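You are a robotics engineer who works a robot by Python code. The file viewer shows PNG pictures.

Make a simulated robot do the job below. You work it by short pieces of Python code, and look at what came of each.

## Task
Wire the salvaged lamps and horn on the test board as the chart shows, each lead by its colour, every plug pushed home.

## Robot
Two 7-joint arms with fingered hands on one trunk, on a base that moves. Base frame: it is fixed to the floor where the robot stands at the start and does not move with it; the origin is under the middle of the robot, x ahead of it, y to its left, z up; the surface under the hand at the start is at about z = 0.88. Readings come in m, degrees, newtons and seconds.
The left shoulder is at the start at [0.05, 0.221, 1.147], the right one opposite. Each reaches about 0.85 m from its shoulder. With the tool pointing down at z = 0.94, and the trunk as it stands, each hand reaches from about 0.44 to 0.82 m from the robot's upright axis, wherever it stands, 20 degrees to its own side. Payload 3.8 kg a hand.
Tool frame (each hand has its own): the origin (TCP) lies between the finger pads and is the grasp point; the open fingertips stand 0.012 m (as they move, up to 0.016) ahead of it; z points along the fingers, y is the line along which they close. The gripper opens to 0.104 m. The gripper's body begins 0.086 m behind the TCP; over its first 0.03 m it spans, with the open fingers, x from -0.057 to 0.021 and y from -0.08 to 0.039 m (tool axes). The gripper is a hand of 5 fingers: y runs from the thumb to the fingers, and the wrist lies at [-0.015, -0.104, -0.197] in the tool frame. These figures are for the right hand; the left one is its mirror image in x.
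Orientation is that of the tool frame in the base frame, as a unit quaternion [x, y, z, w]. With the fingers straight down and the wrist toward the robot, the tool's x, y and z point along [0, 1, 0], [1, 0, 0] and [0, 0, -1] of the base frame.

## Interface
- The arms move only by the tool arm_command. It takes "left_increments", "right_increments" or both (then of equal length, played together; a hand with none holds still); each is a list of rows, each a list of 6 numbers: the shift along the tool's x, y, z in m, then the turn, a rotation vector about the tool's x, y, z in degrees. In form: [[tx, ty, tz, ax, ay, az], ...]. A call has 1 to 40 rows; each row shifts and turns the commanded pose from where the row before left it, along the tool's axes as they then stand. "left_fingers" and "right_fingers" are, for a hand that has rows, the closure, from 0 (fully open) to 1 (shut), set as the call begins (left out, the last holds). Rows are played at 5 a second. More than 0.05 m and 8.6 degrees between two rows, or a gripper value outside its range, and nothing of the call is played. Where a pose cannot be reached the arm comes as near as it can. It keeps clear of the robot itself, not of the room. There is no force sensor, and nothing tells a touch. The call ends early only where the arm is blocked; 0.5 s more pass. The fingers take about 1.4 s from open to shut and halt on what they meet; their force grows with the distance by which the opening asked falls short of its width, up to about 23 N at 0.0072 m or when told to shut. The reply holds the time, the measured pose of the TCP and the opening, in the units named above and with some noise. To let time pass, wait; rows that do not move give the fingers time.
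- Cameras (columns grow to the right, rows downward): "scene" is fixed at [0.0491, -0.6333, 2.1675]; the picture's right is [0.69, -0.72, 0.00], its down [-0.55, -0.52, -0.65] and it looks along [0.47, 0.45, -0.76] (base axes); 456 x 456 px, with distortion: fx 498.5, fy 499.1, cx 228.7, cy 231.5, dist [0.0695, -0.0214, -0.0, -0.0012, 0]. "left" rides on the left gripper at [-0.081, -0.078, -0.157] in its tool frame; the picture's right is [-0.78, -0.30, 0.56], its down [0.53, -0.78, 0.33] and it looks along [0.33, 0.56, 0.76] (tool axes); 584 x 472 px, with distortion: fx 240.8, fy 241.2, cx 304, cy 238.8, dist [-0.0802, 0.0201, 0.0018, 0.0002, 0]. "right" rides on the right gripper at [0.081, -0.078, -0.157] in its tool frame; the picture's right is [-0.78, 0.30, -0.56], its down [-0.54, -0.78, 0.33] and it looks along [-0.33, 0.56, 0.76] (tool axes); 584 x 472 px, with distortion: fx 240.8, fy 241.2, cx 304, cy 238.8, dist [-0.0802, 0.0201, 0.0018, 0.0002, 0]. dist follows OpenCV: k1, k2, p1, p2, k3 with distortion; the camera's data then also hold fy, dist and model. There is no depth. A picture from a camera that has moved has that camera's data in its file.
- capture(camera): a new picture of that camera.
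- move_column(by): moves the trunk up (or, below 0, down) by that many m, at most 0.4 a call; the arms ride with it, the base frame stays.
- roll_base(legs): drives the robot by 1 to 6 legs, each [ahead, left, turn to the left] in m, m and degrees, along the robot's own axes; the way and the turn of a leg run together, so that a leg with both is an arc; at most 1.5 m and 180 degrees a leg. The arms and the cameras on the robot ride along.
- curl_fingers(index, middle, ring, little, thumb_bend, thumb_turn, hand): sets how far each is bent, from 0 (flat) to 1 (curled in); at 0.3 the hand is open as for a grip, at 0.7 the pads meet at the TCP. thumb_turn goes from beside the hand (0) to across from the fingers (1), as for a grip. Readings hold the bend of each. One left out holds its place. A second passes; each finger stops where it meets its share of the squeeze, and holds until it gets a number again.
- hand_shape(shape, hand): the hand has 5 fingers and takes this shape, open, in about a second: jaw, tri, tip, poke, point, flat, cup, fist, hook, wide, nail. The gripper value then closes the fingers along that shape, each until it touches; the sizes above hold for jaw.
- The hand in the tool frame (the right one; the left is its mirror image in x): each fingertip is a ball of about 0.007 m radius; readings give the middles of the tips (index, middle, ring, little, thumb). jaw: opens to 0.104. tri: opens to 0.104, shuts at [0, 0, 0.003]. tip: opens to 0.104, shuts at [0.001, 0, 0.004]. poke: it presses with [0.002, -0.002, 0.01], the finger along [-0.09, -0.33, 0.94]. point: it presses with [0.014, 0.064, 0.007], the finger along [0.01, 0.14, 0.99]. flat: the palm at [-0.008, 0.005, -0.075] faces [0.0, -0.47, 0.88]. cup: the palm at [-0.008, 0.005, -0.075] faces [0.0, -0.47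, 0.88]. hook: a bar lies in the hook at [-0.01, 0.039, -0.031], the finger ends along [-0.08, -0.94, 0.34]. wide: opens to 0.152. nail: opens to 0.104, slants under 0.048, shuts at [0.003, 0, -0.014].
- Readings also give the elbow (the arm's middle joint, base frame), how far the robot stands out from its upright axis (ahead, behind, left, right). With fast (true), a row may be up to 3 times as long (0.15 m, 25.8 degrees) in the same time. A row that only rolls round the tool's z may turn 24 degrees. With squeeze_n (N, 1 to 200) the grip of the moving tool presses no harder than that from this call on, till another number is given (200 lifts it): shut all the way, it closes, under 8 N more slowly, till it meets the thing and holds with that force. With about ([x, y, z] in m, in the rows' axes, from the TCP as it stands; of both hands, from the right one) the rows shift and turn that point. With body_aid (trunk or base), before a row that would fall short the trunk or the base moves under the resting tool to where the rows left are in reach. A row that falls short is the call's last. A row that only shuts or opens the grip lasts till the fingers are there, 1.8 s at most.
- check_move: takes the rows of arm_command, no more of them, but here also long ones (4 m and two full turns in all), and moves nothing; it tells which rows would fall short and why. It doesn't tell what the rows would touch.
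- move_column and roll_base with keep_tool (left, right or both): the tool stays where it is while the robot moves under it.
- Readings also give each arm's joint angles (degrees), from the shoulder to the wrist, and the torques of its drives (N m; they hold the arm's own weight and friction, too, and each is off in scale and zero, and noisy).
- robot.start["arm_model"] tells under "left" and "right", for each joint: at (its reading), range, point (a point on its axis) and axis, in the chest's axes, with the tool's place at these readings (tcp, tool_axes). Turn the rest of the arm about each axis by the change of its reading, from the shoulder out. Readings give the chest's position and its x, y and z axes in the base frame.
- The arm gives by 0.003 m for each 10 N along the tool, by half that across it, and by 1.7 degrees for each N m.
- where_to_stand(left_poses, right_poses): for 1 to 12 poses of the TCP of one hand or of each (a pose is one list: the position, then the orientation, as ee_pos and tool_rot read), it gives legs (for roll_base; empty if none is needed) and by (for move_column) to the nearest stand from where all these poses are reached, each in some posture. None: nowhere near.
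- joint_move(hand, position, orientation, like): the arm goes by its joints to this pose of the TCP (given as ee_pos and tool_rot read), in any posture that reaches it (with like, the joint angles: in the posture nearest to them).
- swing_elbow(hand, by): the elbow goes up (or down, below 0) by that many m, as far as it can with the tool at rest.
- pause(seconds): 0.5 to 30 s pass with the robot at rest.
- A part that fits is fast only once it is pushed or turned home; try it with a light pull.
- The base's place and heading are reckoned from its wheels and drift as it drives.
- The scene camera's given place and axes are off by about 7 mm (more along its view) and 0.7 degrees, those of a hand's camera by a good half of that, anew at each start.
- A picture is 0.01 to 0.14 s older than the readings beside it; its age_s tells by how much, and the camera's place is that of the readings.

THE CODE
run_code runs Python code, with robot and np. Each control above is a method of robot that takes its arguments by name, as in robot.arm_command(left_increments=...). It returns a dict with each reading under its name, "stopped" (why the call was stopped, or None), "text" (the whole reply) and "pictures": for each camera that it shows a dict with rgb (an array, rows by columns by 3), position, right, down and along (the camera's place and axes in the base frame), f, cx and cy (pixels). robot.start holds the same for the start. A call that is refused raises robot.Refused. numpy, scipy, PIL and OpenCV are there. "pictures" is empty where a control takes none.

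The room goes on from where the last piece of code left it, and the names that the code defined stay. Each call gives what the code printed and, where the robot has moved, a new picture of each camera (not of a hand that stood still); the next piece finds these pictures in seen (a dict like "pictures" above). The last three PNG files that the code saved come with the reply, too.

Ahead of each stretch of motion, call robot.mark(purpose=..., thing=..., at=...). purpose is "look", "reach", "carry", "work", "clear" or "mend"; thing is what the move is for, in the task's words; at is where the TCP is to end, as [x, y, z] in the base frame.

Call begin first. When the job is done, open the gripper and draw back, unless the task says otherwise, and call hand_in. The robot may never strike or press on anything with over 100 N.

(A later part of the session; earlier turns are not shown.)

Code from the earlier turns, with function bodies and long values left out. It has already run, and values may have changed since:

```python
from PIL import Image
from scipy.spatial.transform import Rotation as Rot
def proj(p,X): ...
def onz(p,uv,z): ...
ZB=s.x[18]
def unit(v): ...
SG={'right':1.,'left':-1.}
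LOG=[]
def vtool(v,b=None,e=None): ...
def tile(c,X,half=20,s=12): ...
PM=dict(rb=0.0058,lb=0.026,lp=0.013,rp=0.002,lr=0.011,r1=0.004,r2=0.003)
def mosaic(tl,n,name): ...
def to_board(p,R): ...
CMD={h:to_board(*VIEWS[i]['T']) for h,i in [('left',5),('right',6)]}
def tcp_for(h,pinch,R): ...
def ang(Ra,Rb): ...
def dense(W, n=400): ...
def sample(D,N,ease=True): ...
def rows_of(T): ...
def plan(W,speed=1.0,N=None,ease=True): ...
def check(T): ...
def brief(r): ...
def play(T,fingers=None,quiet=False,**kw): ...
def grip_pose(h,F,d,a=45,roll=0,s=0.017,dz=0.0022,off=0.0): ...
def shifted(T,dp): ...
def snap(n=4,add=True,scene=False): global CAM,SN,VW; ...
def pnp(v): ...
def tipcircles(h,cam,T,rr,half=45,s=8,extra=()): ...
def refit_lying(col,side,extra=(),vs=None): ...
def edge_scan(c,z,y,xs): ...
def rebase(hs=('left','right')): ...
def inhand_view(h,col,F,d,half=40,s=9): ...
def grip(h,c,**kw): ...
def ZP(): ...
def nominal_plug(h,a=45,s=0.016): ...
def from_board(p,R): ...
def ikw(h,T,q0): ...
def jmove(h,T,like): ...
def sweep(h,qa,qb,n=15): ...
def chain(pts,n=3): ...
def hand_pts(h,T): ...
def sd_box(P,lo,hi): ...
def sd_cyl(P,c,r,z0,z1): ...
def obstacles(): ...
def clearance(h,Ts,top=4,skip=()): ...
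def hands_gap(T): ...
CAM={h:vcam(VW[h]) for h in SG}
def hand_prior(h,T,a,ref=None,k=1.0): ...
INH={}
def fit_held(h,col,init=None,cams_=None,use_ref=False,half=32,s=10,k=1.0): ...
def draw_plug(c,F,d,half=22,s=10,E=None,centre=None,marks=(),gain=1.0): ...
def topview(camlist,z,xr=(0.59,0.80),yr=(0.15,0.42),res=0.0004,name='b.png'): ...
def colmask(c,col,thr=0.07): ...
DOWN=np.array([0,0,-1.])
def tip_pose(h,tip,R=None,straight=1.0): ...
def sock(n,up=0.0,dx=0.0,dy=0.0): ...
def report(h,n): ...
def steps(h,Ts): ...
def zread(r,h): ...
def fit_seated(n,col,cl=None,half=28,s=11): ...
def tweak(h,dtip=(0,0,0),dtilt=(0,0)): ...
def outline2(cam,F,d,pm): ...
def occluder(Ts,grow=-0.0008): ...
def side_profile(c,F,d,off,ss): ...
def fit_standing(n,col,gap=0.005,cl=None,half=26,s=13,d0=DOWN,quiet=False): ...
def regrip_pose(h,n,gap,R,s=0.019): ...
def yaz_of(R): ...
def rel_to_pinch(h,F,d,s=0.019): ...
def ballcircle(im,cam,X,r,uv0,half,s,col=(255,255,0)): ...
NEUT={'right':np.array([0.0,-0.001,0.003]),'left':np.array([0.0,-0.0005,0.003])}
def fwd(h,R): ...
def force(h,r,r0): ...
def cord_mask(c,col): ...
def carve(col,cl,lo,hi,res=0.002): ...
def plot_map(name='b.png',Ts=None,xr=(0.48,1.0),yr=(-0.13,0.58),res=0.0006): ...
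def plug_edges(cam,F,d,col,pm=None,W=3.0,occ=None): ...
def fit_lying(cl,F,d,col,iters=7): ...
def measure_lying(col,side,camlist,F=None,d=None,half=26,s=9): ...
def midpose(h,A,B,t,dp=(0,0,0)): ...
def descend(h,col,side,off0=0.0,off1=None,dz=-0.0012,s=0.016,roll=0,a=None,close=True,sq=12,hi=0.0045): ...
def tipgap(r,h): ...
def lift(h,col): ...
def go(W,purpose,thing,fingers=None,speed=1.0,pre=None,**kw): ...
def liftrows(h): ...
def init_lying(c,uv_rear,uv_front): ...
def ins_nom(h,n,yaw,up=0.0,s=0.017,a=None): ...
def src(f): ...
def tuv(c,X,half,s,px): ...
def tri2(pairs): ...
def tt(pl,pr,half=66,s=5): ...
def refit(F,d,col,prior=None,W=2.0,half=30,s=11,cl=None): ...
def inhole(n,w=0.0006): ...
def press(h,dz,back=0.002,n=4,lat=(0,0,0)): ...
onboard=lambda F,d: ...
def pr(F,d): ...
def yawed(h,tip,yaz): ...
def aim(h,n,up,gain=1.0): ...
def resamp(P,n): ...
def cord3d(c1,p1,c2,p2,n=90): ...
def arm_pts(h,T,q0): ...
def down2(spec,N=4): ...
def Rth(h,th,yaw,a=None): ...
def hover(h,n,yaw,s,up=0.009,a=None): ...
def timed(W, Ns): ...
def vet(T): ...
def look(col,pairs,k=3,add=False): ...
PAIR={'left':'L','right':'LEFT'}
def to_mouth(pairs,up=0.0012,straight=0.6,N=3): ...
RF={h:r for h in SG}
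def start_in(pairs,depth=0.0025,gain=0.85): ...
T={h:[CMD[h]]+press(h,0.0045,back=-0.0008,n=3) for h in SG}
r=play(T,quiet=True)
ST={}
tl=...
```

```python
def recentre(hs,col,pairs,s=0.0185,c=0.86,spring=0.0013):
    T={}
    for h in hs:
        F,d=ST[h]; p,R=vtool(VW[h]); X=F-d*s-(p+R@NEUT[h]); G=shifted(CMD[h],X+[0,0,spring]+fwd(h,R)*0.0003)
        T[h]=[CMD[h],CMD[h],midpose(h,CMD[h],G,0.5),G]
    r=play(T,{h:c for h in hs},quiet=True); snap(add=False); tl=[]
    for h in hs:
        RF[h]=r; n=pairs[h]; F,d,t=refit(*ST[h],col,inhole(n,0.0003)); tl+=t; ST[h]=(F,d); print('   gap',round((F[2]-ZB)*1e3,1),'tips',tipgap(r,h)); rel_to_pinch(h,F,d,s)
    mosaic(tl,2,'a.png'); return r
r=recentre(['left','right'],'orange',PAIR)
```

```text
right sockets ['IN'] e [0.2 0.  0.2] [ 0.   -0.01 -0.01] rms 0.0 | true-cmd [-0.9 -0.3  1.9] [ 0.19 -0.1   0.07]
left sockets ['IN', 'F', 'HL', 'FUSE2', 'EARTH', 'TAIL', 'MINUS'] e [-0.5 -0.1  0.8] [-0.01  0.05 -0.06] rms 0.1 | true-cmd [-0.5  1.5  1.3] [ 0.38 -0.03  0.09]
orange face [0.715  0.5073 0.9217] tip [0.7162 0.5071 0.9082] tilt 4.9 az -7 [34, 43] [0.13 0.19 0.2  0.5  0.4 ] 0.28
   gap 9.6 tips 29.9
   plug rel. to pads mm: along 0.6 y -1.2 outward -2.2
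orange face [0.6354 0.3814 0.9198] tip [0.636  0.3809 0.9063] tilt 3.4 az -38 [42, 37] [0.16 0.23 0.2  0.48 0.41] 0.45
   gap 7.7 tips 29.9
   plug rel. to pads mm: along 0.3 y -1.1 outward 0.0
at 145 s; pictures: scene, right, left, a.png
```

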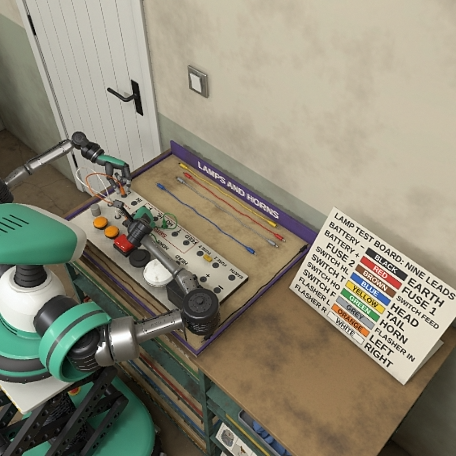

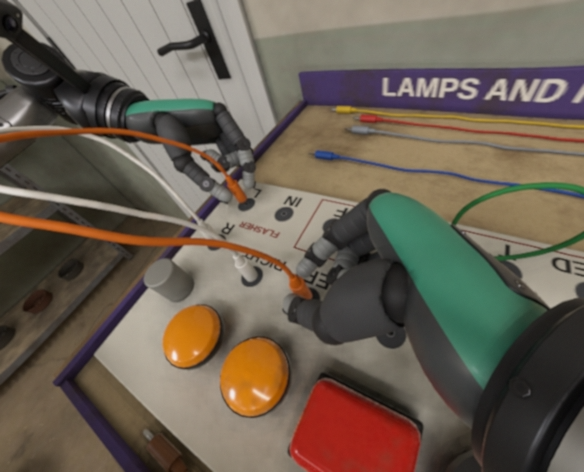

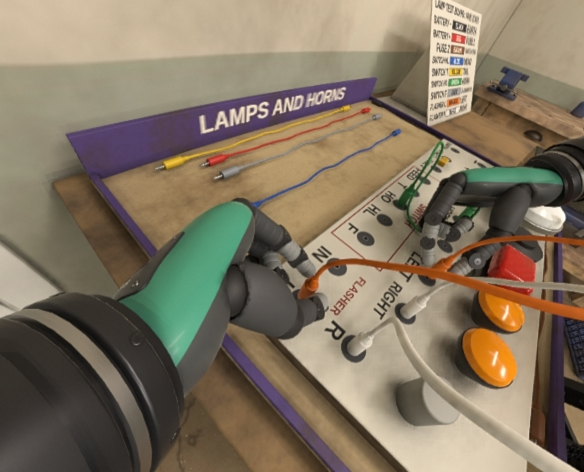

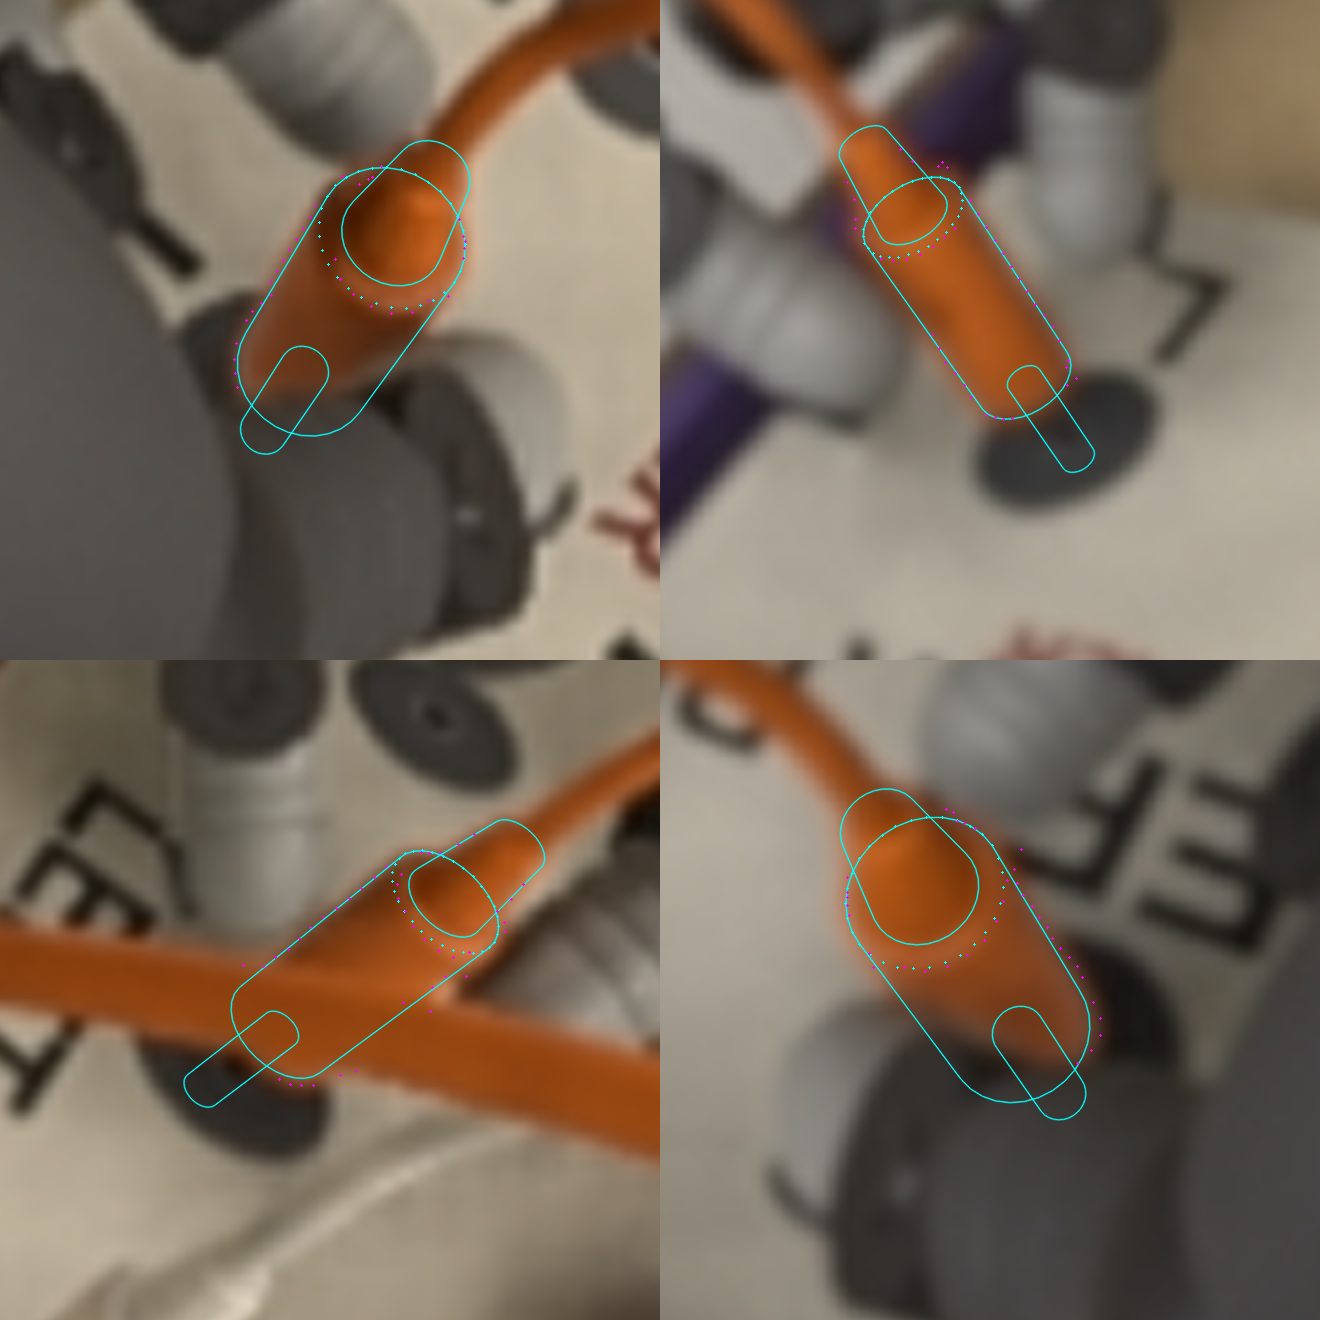

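```python
def home_rows(h,n,s=0.0185,over=0.0105,back=0.002,wait=2):
    F,d=ST[h]; p,R=vtool(VW[h]); off=p-CMD[h][0]; f=fwd(h,R); X=F-d*s-(p+R@NEUT[h]); o=X@f; al=X@d; gap=F[2]-ZB
    def at(g): return (sock(n,g+s+al)-f*o-R@NEUT[h]-off,CMD[h][1])
    U=at(gap-0.001); V=at(min(gap-0.002,0.0055)); E=shifted(at(-over),-f*back)
    return [CMD[h]]*wait+[midpose(h,CMD[h],U,0.6),U,V]+[midpose(h,V,E,t) for t in (0.25,0.5,0.75,1.0)]
def seated(pairs,col,r):
    snap(add=False); tl=[]; G={}
    for h,n in pairs.items():
        F,d,t=refit(sock(n,0.0015),DOWN,col,inhole(n,0.0003)); tl+=t; ST[h]=(F,d); G[h]=round((F[2]-ZB)*1e3,1)
        print('  ',n,'gap',G[h],'tips',tipgap(r,h),'force',force(h,r,RF[h])[0]); rel_to_pinch(h,F,d,0.0185)
    mosaic(tl,2,'a.png'); return G
T={h:[CMD[h]]+home_rows(h,n) for h,n in PAIR.items()}
r=play(T,{h:1.0 for h in PAIR},squeeze_n=20,quiet=True); G=seated(PAIR,'orange',r)
```

```text
right sockets ['IN'] e [0.6 0.5 0.9] [ 0.03 -0.03 -0.  ] rms 0.01 | true-cmd [-1.8  0.3  9.8] [ 0.8  -0.63  0.09]
left sockets ['IN', 'F', 'FUSE2', 'EARTH', 'TAIL', 'MINUS'] e [-0.4 -0.7 -0.1] [ 0.03  0.02 -0.1 ] rms 0.06 | true-cmd [-2.5  0.2  3.4] [ 0.26 -0.14  0.07]
orange face [0.7159 0.5069 0.9205] tip [0.7156 0.5064 0.907 ] tilt 2.5 az -125 [4, 19] [0.23 0.26 0.66 1.23 1.12] 0.57
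   L gap 8.4 tips 7.0 force [ 0.5  0.6 -3. ]
   plug rel. to pads mm: along -16.3 y 1.4 outward -3.1
orange face [0.6357 0.3803 0.9119] tip [0.6354 0.3799 0.8984] tilt 2.2 az -126 [45, 30] [0.15 0.33 0.16 0.73 0.43] 0.42
   LEFT gap -0.2 tips 20.5 force [ -2.7  -4.3 -11.6]
   plug rel. to pads mm: along -2.1 y 0.9 outward 0.6
at 149 s; pictures: scene, right, left, a.png
```

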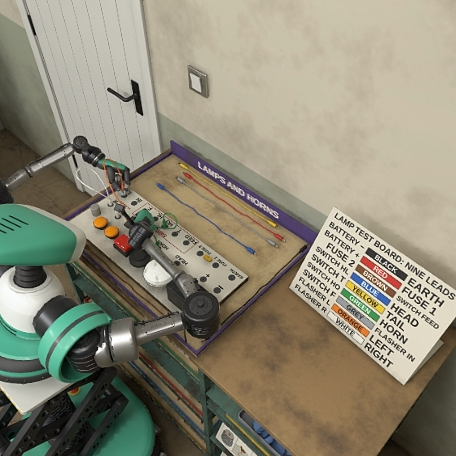

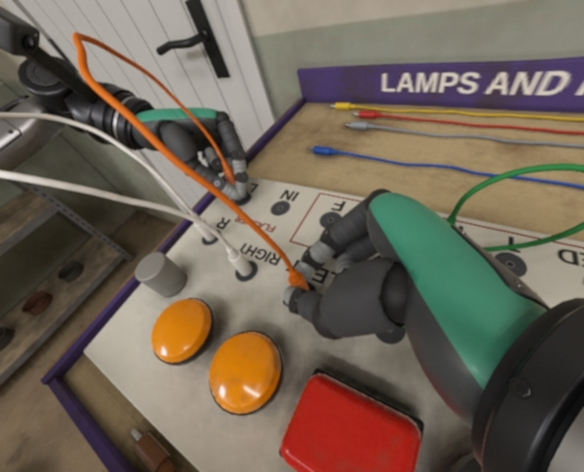

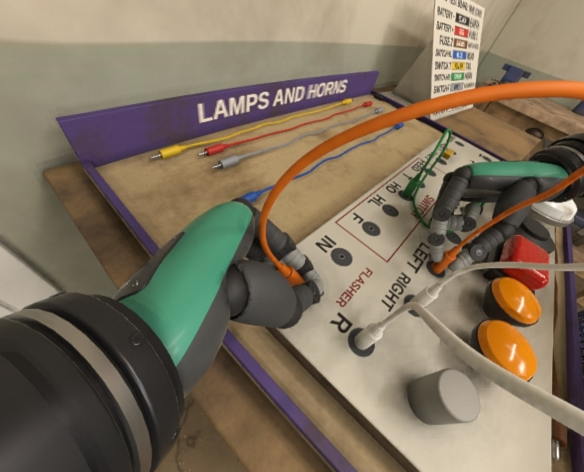

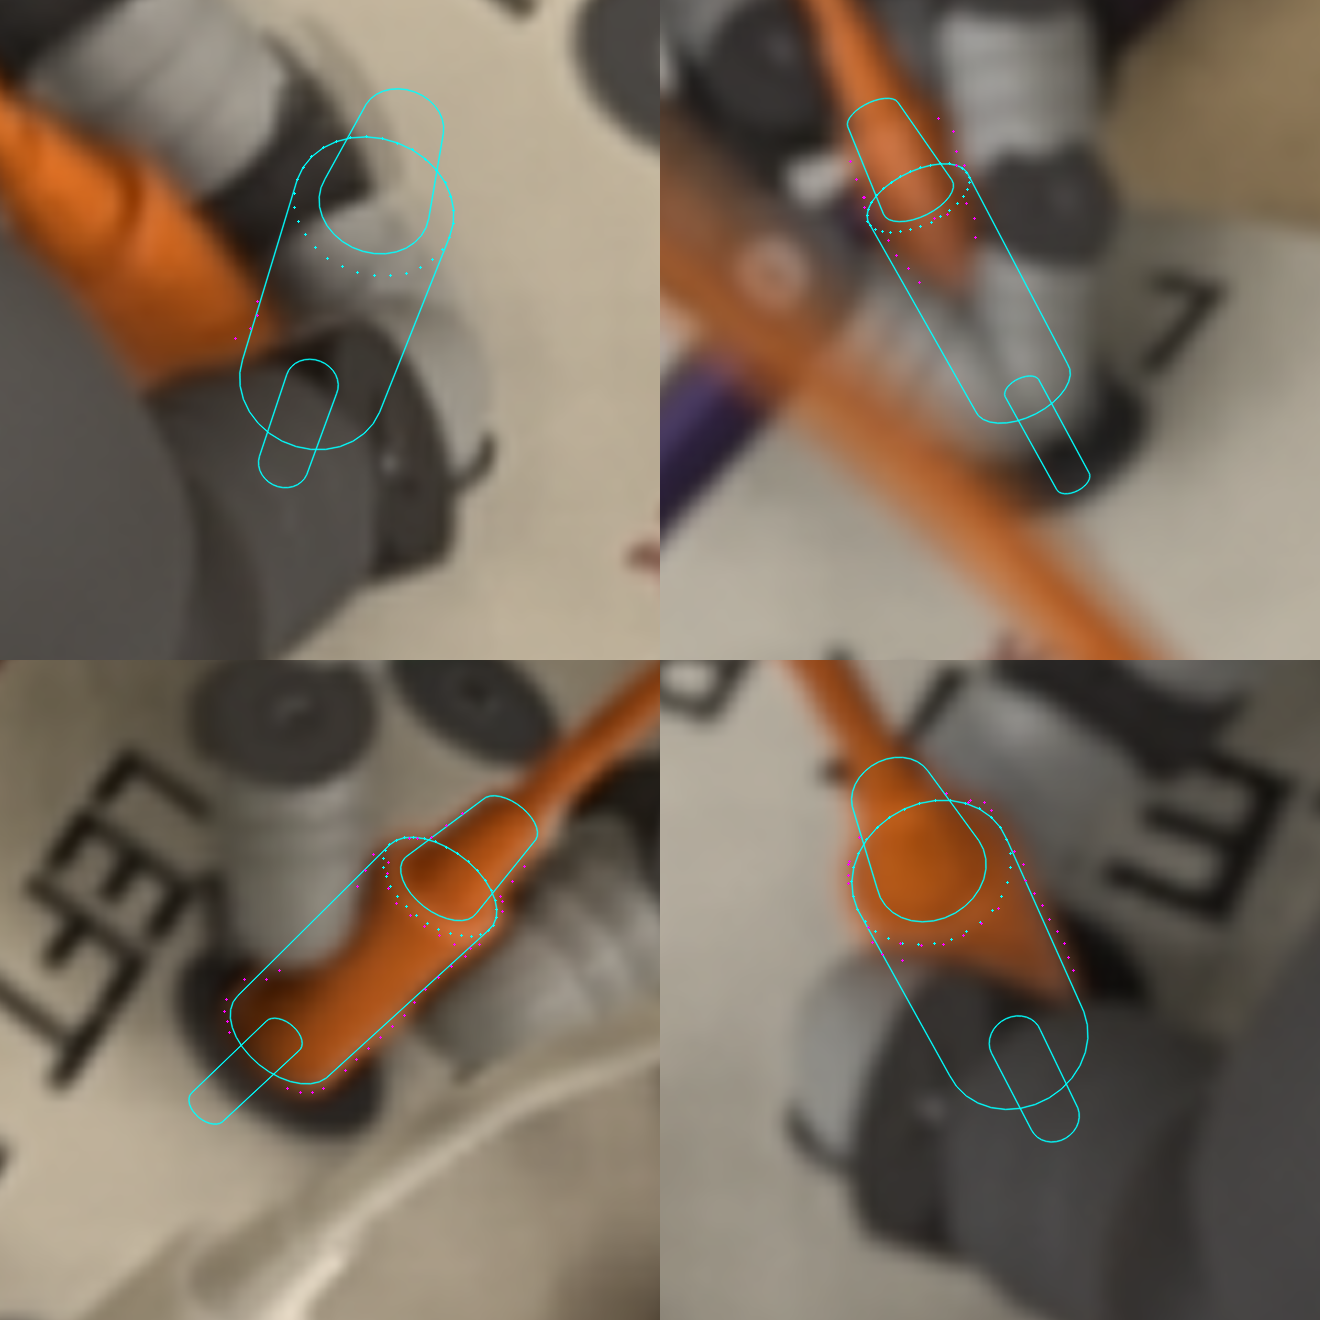

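```python
snap(add=False,scene=True); cl,cr=CAM['left'],CAM['right']
X=sock('L',0.018,0.003,0.008)
Image.fromarray(np.hstack([tile(cl,X,44,7),tile(cr,X,44,7)])).save('a.png')
Image.fromarray(tile(CAM['scene'],X,30,12)).save('c.png')
print(robot.check_move(left_increments=[[0]*6])['text']); print(LOG[-1]['left_fingertips'])
```

```text
right sockets ['IN'] e [0.6 0.5 0.9] [ 0.03 -0.03 -0.  ] rms 0.01 | true-cmd [-1.9  0.3  9.8] [ 0.79 -0.63  0.09]
left sockets ['IN', 'F', 'FEED', 'FUSE2', 'EARTH', 'TAIL'] e [-0.9 -0.9 -0.1] [ 0.06  0.02 -0.12] rms 0.05 | true-cmd [-2.9 -0.   3.6] [ 0.3  -0.15  0.03]
every row is in reach
left fingertips at the last pose, as now bent (base frame): [[0.717, 0.501, 0.923], [0.74, 0.549, 0.955], [0.745, 0.564, 0.946], [0.751, 0.575, 0.941], [0.714, 0.505, 0.922]]
[[-0.0057, 0.0034, 0.0017], [0.0075, -0.0026, -0.058], [0.0251, -0.006, -0.0641], [0.0354, -0.0056, -0.069], [-0.003, -0.003, 0.0006]]
at 149 s; pictures: scene, a.png, c.png
```

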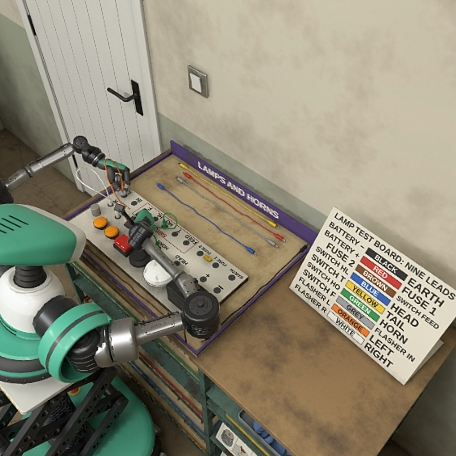

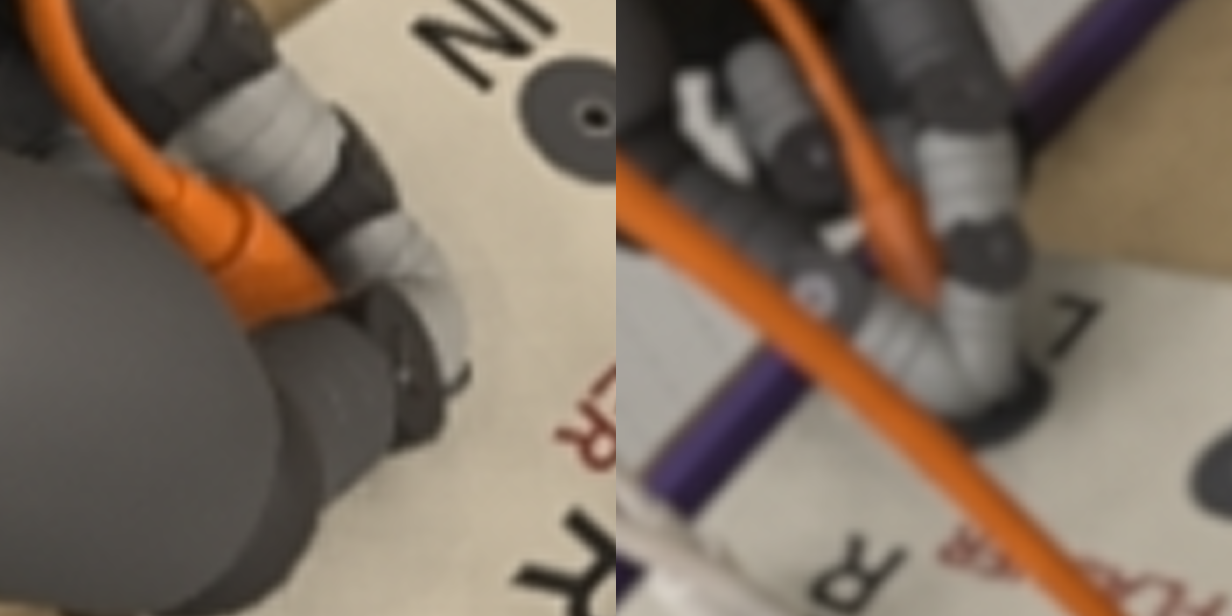

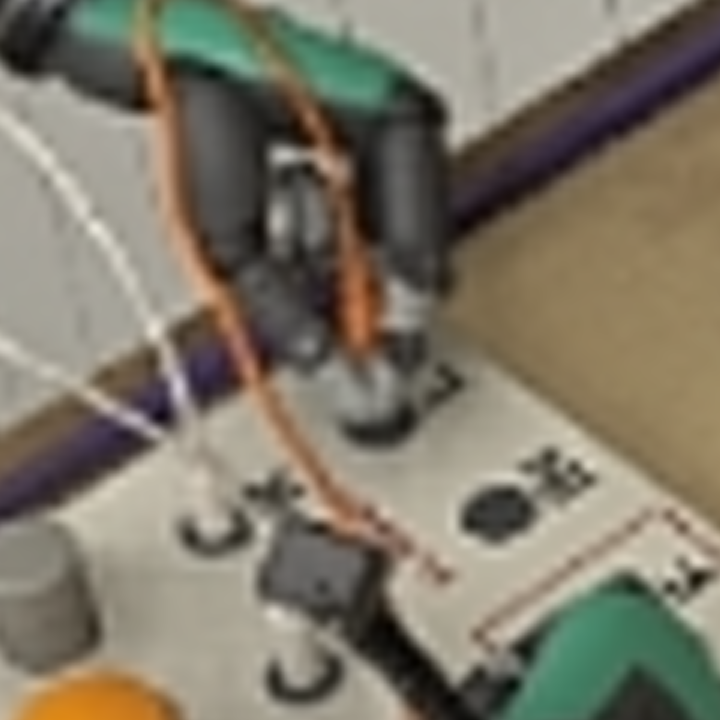

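```python
rear,e1=tt((218,235),(888,207),44,7); rel,e2=tt((168,192),(858,148),44,7); print(rear,e1,rel,e2,np.linalg.norm(rear-rel),unit(rear-rel), np.linalg.norm(rear-sock('L')),unit(sock('L')-rear))
d=unit(sock('L')-rear)
F,d,t=refit(rear+d*PM['lb'],d,'orange',lambda F,d:np.r_[(F-d*PM['lb']-rear)/0.001,(F-d*0.0352-rel)/0.001]); mosaic(t,2,'a.png')
print((F+d*PM['lp']-sock('L'))*1e3); p,R=vtool(VW['left']); print(R.T@d, R.T@(F-p)); rel_to_pinch('left',F,d,0.0185)
```

```text
[0.7275 0.5224 0.943 ] 0.1145046236009648 [0.7315 0.5273 0.9515] 0.26262778733359937 0.010592930435109386 [-0.3742 -0.4649 -0.8024] 0.03677602975314489 [-0.3268 -0.4338 -0.8397]
orange face [0.7179 0.5127 0.9225] tip [0.7133 0.508  0.9107] tilt 29.1 az -135 [33, 24] [0.54 0.24 0.41 0.7  1.34] 0.49
[-2.2034  1.5355 -1.3803]
[ 0.3328 -0.1302  0.934 ] [ 0.0066 -0.0002 -0.0037]
   plug rel. to pads mm: along -22.6 y 2.7 outward -8.5
at 149 s; pictures: a.png
```

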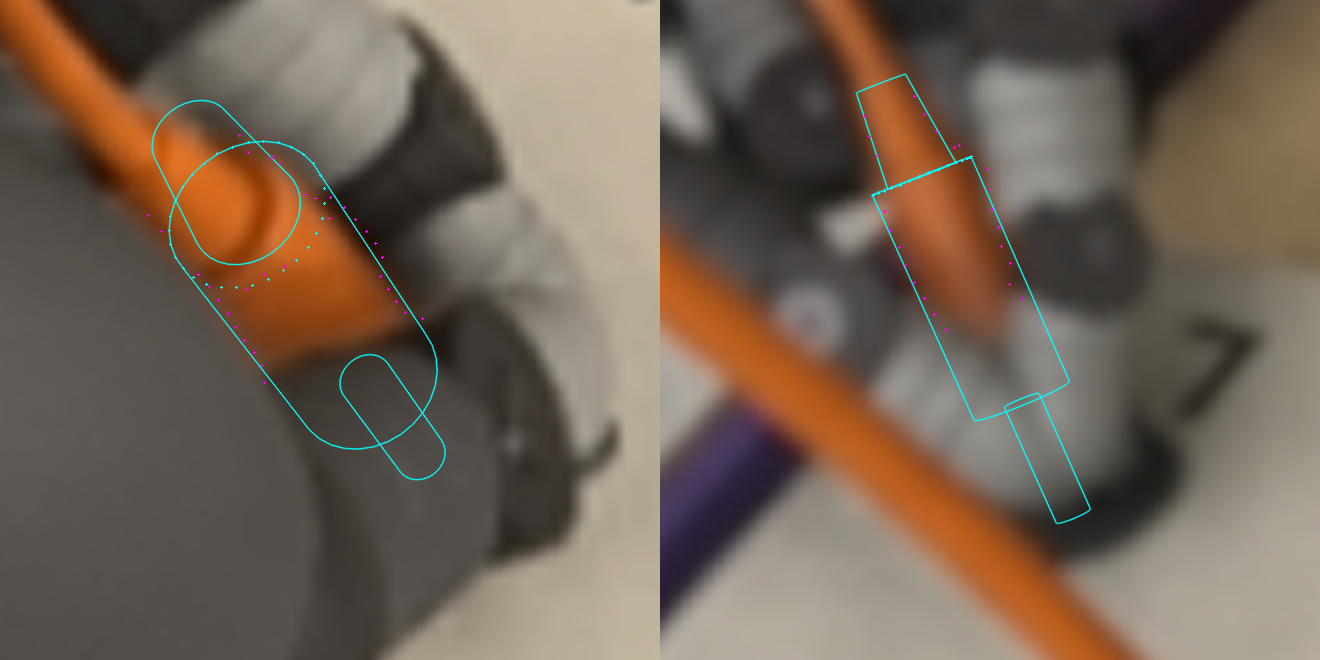

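```python
p,R=vtool(VW['left']); d=unit(sock('L',-0.0015)-(F-d*PM['lb'])); F=sock('L',-0.0015)-d*PM['lp']; LEAN=(F,d)
Xr=F-d*0.0175-(p+R@NEUT['left']); G=shifted(CMD['left'],Xr+[-0.0015,-0.001,0.0025]); print(Xr*1e3)
P=CMD['right']; f_=fwd('right',P[1]); Q=[shifted(P,f_*0.001+[0,0,0.007]),shifted(P,f_*0.002+[0,0,0.014])]
L0=shifted(CMD['left'],[-0.001,0,0.003])
T={'left':[CMD['left'],L0,L0]+sample(dense([L0,G]),3)[1:],'right':[P]+Q+[Q[-1]]*3}
robot.mark(purpose='mend',thing='orange lead: grip the leaning left plug anew',at=[float(x) for x in from_board(*G)[0]])
r=play(T,{'left':0.85},quiet=True); print(force('right',r,RF['right'])[0]); snap(add=False); cl,cr=CAM['left'],CAM['right']
F2,d2,t2=refit(sock('LEFT',0.0),DOWN,'orange',inhole('LEFT',0.0003)); print('LEFT gap',(F2[2]-ZB)*1e3)
F,d,t=refit(F,d,'orange',None,W=3); rel_to_pinch('left',F,d,0.0175); print((F+d*PM['lp']-sock('L'))*1e3); mosaic(t+t2,2,'a.png')
```

```text
[11.369  13.7737 14.8364]
[1.3 0.4 7.8]
right sockets ['L', 'IN'] e [0.6 1.1 0.5] [-0.05 -0.02  0.04] rms 0.04 | true-cmd [-1.   0.9 -1. ] [0.08 0.01 0.22]
left sockets ['IN', 'F', 'HL', 'FEED', 'EARTH', 'TAIL'] e [-0.2 -0.6  0.2] [-0.02  0.05 -0.02] rms 0.11 | true-cmd [-0.2  0.9  0.7] [0.34 0.01 0.11]
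orange face [0.636  0.3808 0.9123] tip [0.6357 0.3802 0.8988] tilt 2.9 az -115 [41, 29] [0.16 0.39 0.19 0.89 0.46] 0.48
LEFT gap 0.2075418304543497
orange face [0.7306 0.5091 0.9149] tip [0.7297 0.5    0.905 ] tilt 42.8 az -96 [36, 15] [0.36 0.38 0.62 2.09 0.91] 0.95
   plug rel. to pads mm: along 5.0 y 4.1 outward -10.2
[14.2113 -6.5022 -7.053 ]
at 151 s; pictures: scene, right, left, a.png
```

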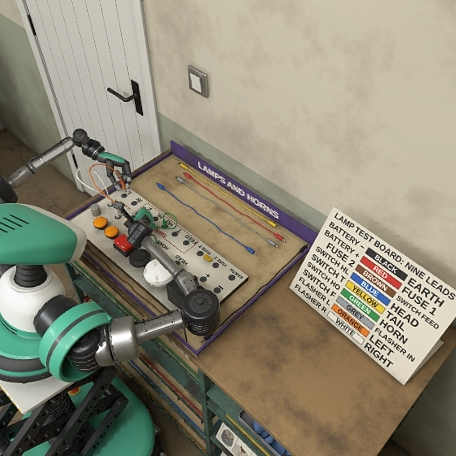

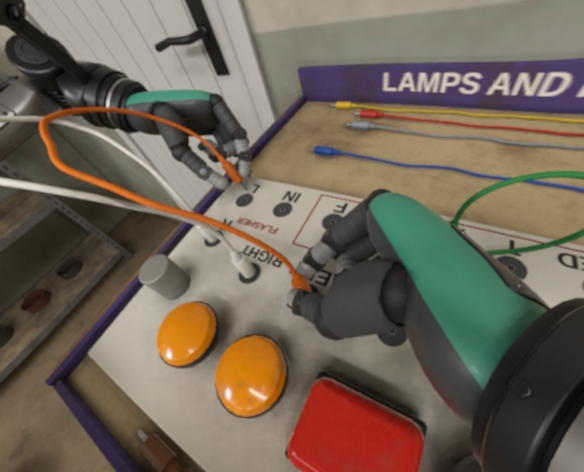

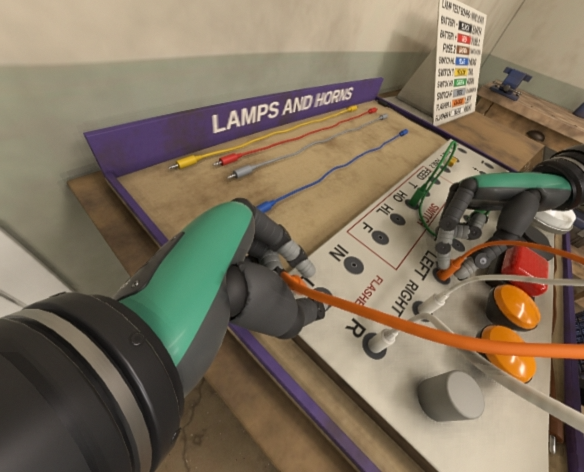

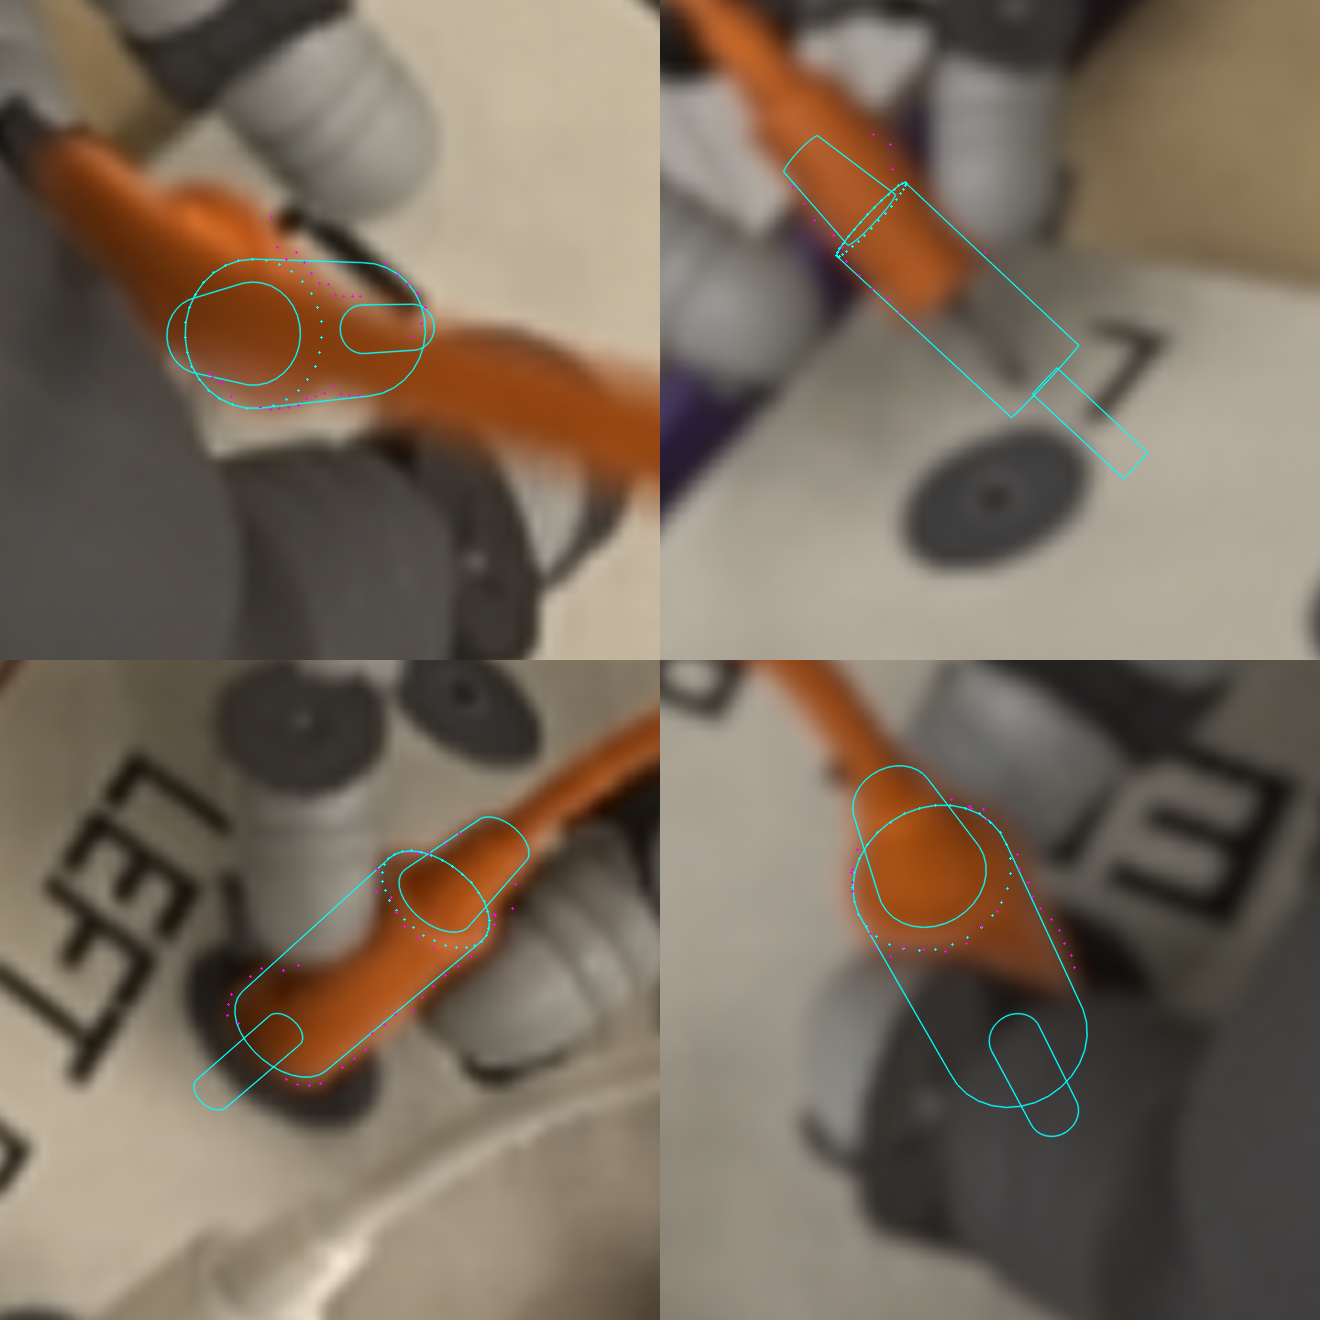

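```python
snap(add=False,scene=True); cl,cr=CAM['left'],CAM['right']; cs=CAM['scene']
X=sock('L',0.022,0.010,0.018)
Image.fromarray(np.hstack([tile(cl,X,36,9),tile(cr,X,36,9)])).save('a.png')
Image.fromarray(tile(cs,X,24,16)).save('c.png')
p,R=vtool(VW['left']); print([(p+R@np.array(t)).round(4) for t in LOG[-1]['left_fingertips']])
```

```text
right sockets ['L', 'IN'] e [0.6 1.1 0.5] [-0.05 -0.02  0.04] rms 0.04 | true-cmd [-1.   0.9 -0.9] [0.08 0.01 0.21]
left sockets ['IN', 'F', 'HL', 'FEED', 'EARTH', 'TAIL', 'MINUS'] e [-0.4 -0.6  0.2] [-0.02  0.02  0.02] rms 0.13 | true-cmd [-0.4  0.9  0.7] [ 0.35 -0.01  0.14]
[array([0.7366, 0.5101, 0.9372]), array([0.7445, 0.5586, 0.9668]), array([0.7514, 0.5764, 0.9594]), array([0.7565, 0.587 , 0.9546]), array([0.7121, 0.5245, 0.9382])]
at 151 s; pictures: a.png, c.png
```

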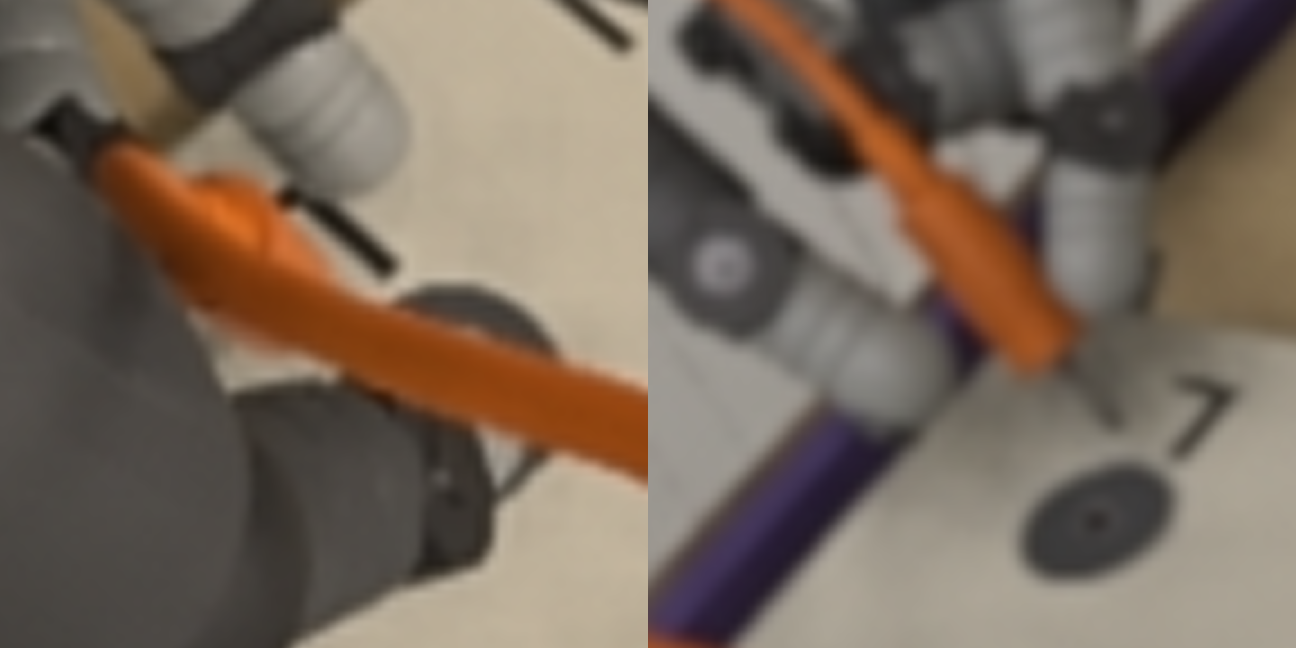

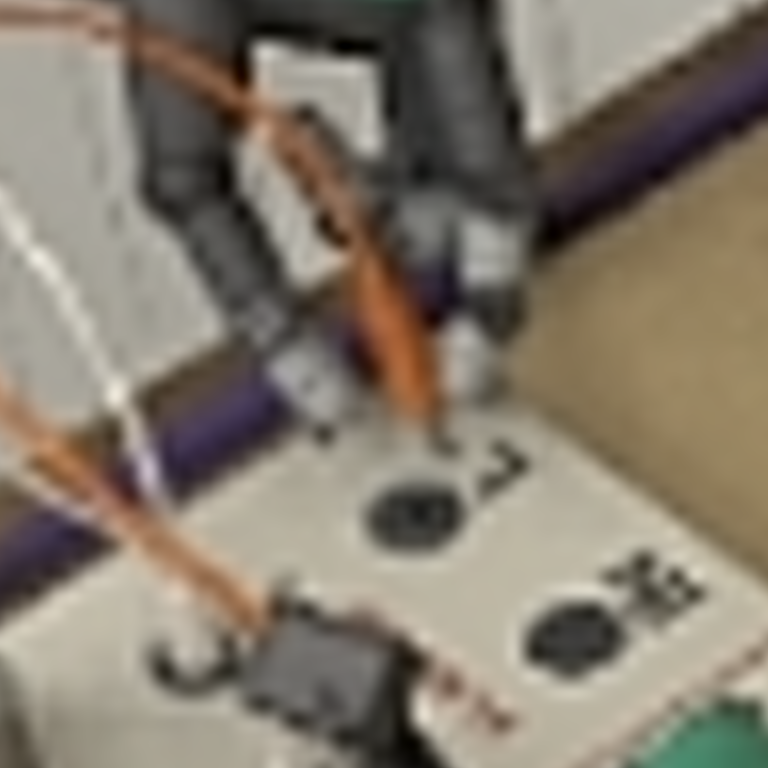

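```python
uvR=lambda p:tuv(cr,X,36,9,(p[0]-648,p[1])); uvL=lambda p:tuv(cl,X,36,9,p); uvS=lambda p:tuv(cs,X,24,16,p)
rear,e=tri2([(cl,uvL((228,230))),(cr,uvR((932,200)))]); print('rear',rear,e)
tipb=onz(cr,uvR((1118,425)),ZB+0.0008); print('tip if on board',tipb,np.linalg.norm(tipb-rear),(proj(cs,tipb)-proj(cs,X)+24)*16,(proj(cs,rear)-proj(cs,X)+24)*16)
d=unit(tipb-rear)
F,d,t=refit(rear+d*PM['lb'],d,'orange',lambda F,d:np.r_[(F-d*PM['lb']-rear)/0.0007,(proj(cr,F+d*PM['lp'])-uvR((1120,428)))/0.6,onboard(F,d)/3]); mosaic(t,2,'a.png')
print(R.T@d); Xr=rel_to_pinch('left',F,d,0.0175); print(Xr*1e3)
```

```text
rear [0.7344 0.531  0.9468] 0.32953238998643997
tip if on board [0.7316 0.5143 0.9129] 0.03796519674271269 [450.0713 460.637 ] [387.3885 307.9401]
orange face [0.7319 0.5202 0.9248] tip [0.7305 0.5138 0.913 ] tilt 28.9 az -102 [46, 35] [0.24 0.14 0.17 0.5  0.72] 0.47
[0.3447 0.1444 0.9275]
   plug rel. to pads mm: along -8.0 y 2.1 outward -10.1
[ 8.2107 10.0437  2.7519]
at 151 s; pictures: a.png
```

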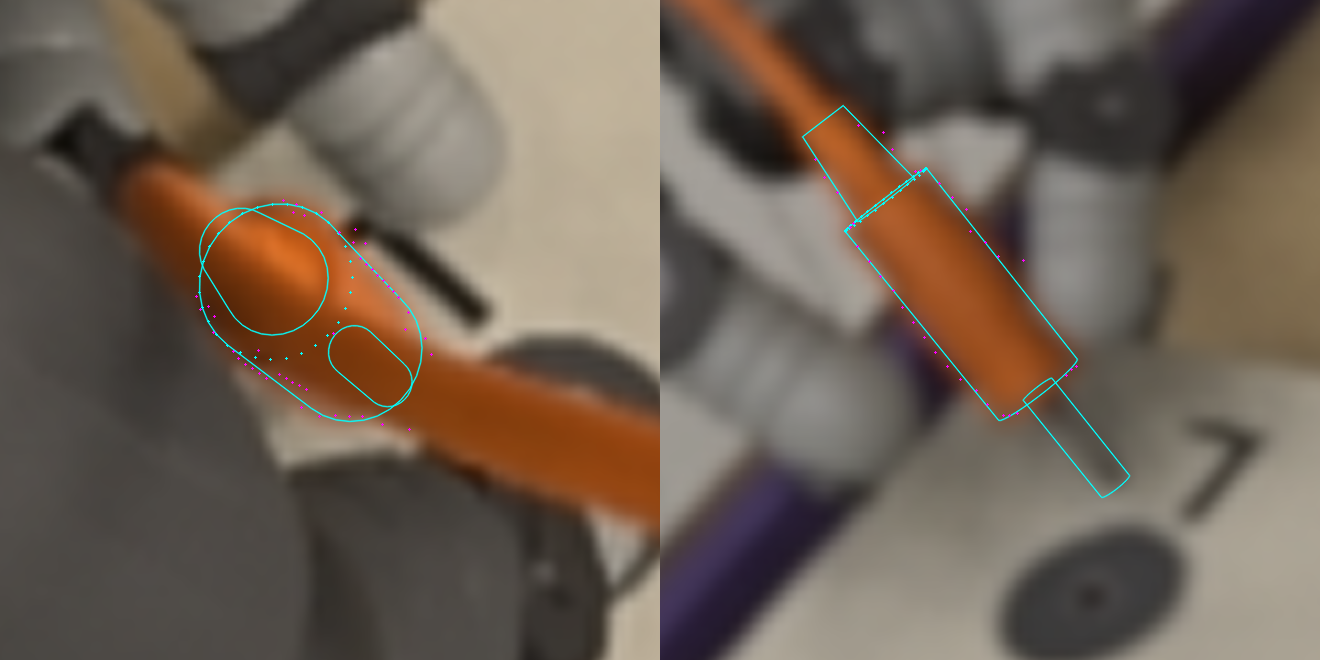

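```python
P=CMD['left']; ax=P[1][:,1]; cand=[Rot.from_rotvec(ax*np.radians(s_*4)).as_matrix()@P[1] for s_ in (1,-1)]; R2=min(cand,key=lambda M:M[2,2])
G=(P[0]+P[1]@NEUT['left']+Xr+[-0.001,0.0015,-0.0005]-R2@NEUT['left'],R2)
r=play(plan({'left':[G]},N=3),quiet=True); snap(add=False); cl,cr=CAM['left'],CAM['right']
F,d,t=refit(F,d,'orange',lambda F,d:onboard(F,d)/2,W=3); Xr=rel_to_pinch('left',F,d,0.0175); mosaic(t,2,'a.png')
```

```text
right sockets ['L', 'IN'] e [0.5 1.  0.6] [-0.02 -0.02  0.04] rms 0.03 | true-cmd [-1.   0.5 -1.3] [0.09 0.02 0.21]
left sockets ['L', 'IN', 'F', 'HL', 'FEED', 'EARTH', 'TAIL', 'MINUS'] e [ 0.  -0.9 -0.1] [-0.05 -0.01 -0.05] rms 0.09 | true-cmd [0.5 1.8 0.2] [0.16 0.27 0.14]
orange face [0.7326 0.5216 0.9246] tip [0.732  0.5144 0.9133] tilt 32.4 az -95 [38, 36] [0.17 0.2  0.21 0.69 0.72] 0.55
   plug rel. to pads mm: along -0.3 y -0.1 outward 0.0
at 152 s; pictures: scene, left, a.png
```

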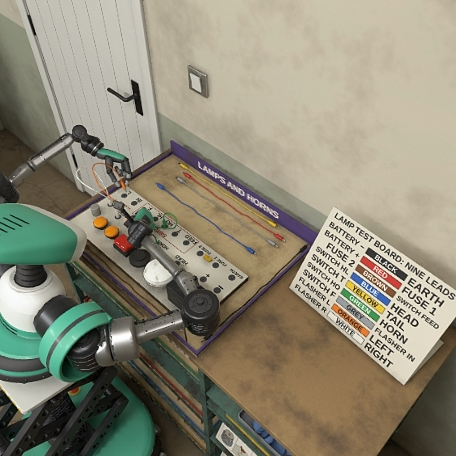

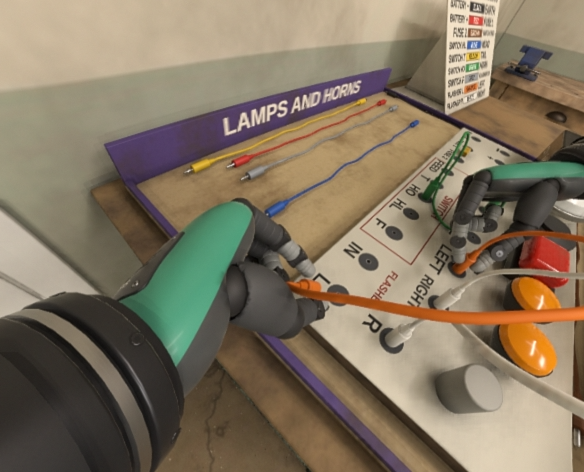

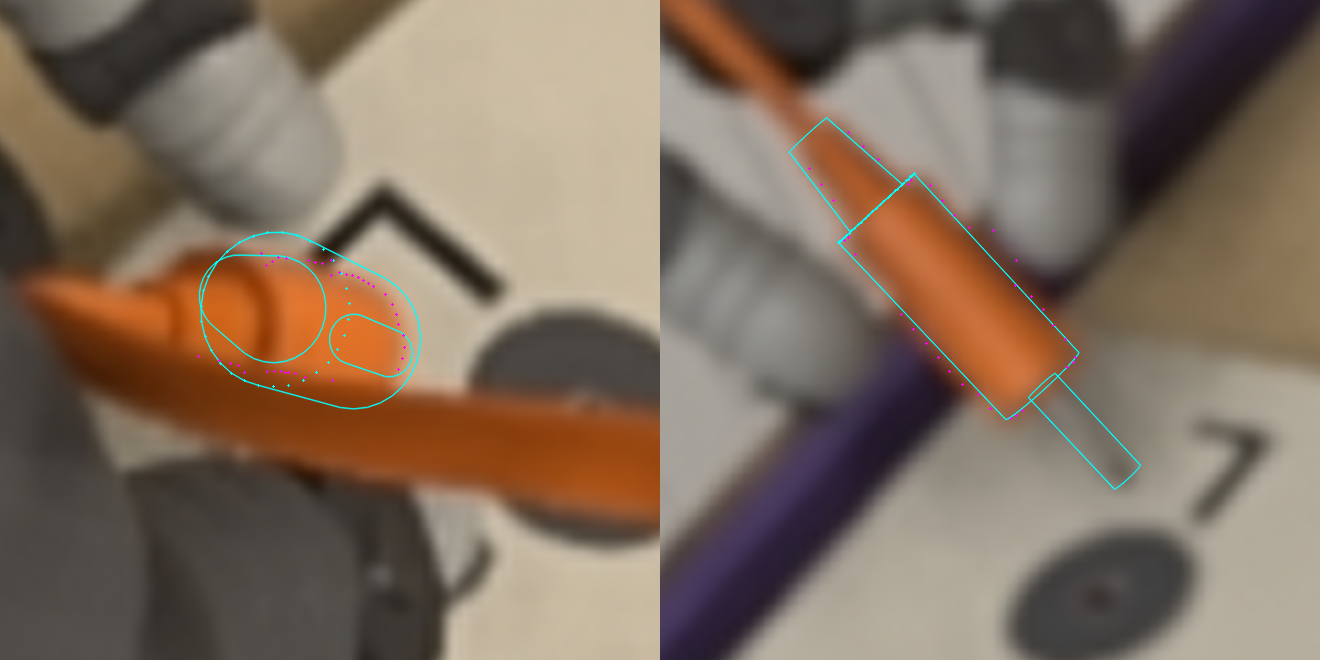

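```python
X=F-d*0.008
uvR=lambda p:tuv(cr,X,30,11,(p[0]-660,p[1])); uvL=lambda p:tuv(cl,X,30,11,p)
rear,e=tri2([(cl,uvL((222,318))),(cr,uvR((875,205)))]); print('rear',rear,e)
tipb=onz(cr,uvR((1125,475)),ZB+0.001); print(tipb,np.linalg.norm(tipb-rear)); d=unit(tipb-rear)
F,d,t=refit(rear+d*PM['lb'],d,'orange',lambda F,d:np.r_[(F-d*PM['lb']-rear)/0.0003,(F+d*PM['lp']-tipb)/0.0005]); mosaic(t,2,'a.png')
p,R=vtool(VW['left']); print(R.T@d); Xr=rel_to_pinch('left',F,d,0.0175); print(Xr*1e3)
```

```text
rear [0.7361 0.5377 0.9445] 0.24152032470780682
[0.7322 0.5149 0.9131] 0.039031976833329395
orange face [0.7336 0.5236 0.9234] tip [0.7315 0.5149 0.9133] tilt 41.8 az -104 [40, 37] [0.17 0.15 0.21 0.88 0.53] 0.56
[0.0637 0.181  0.9814]
   plug rel. to pads mm: along -1.1 y 0.5 outward -5.6
[ 2.9394  4.1376 -2.7527]
at 152 s; pictures: a.png
```

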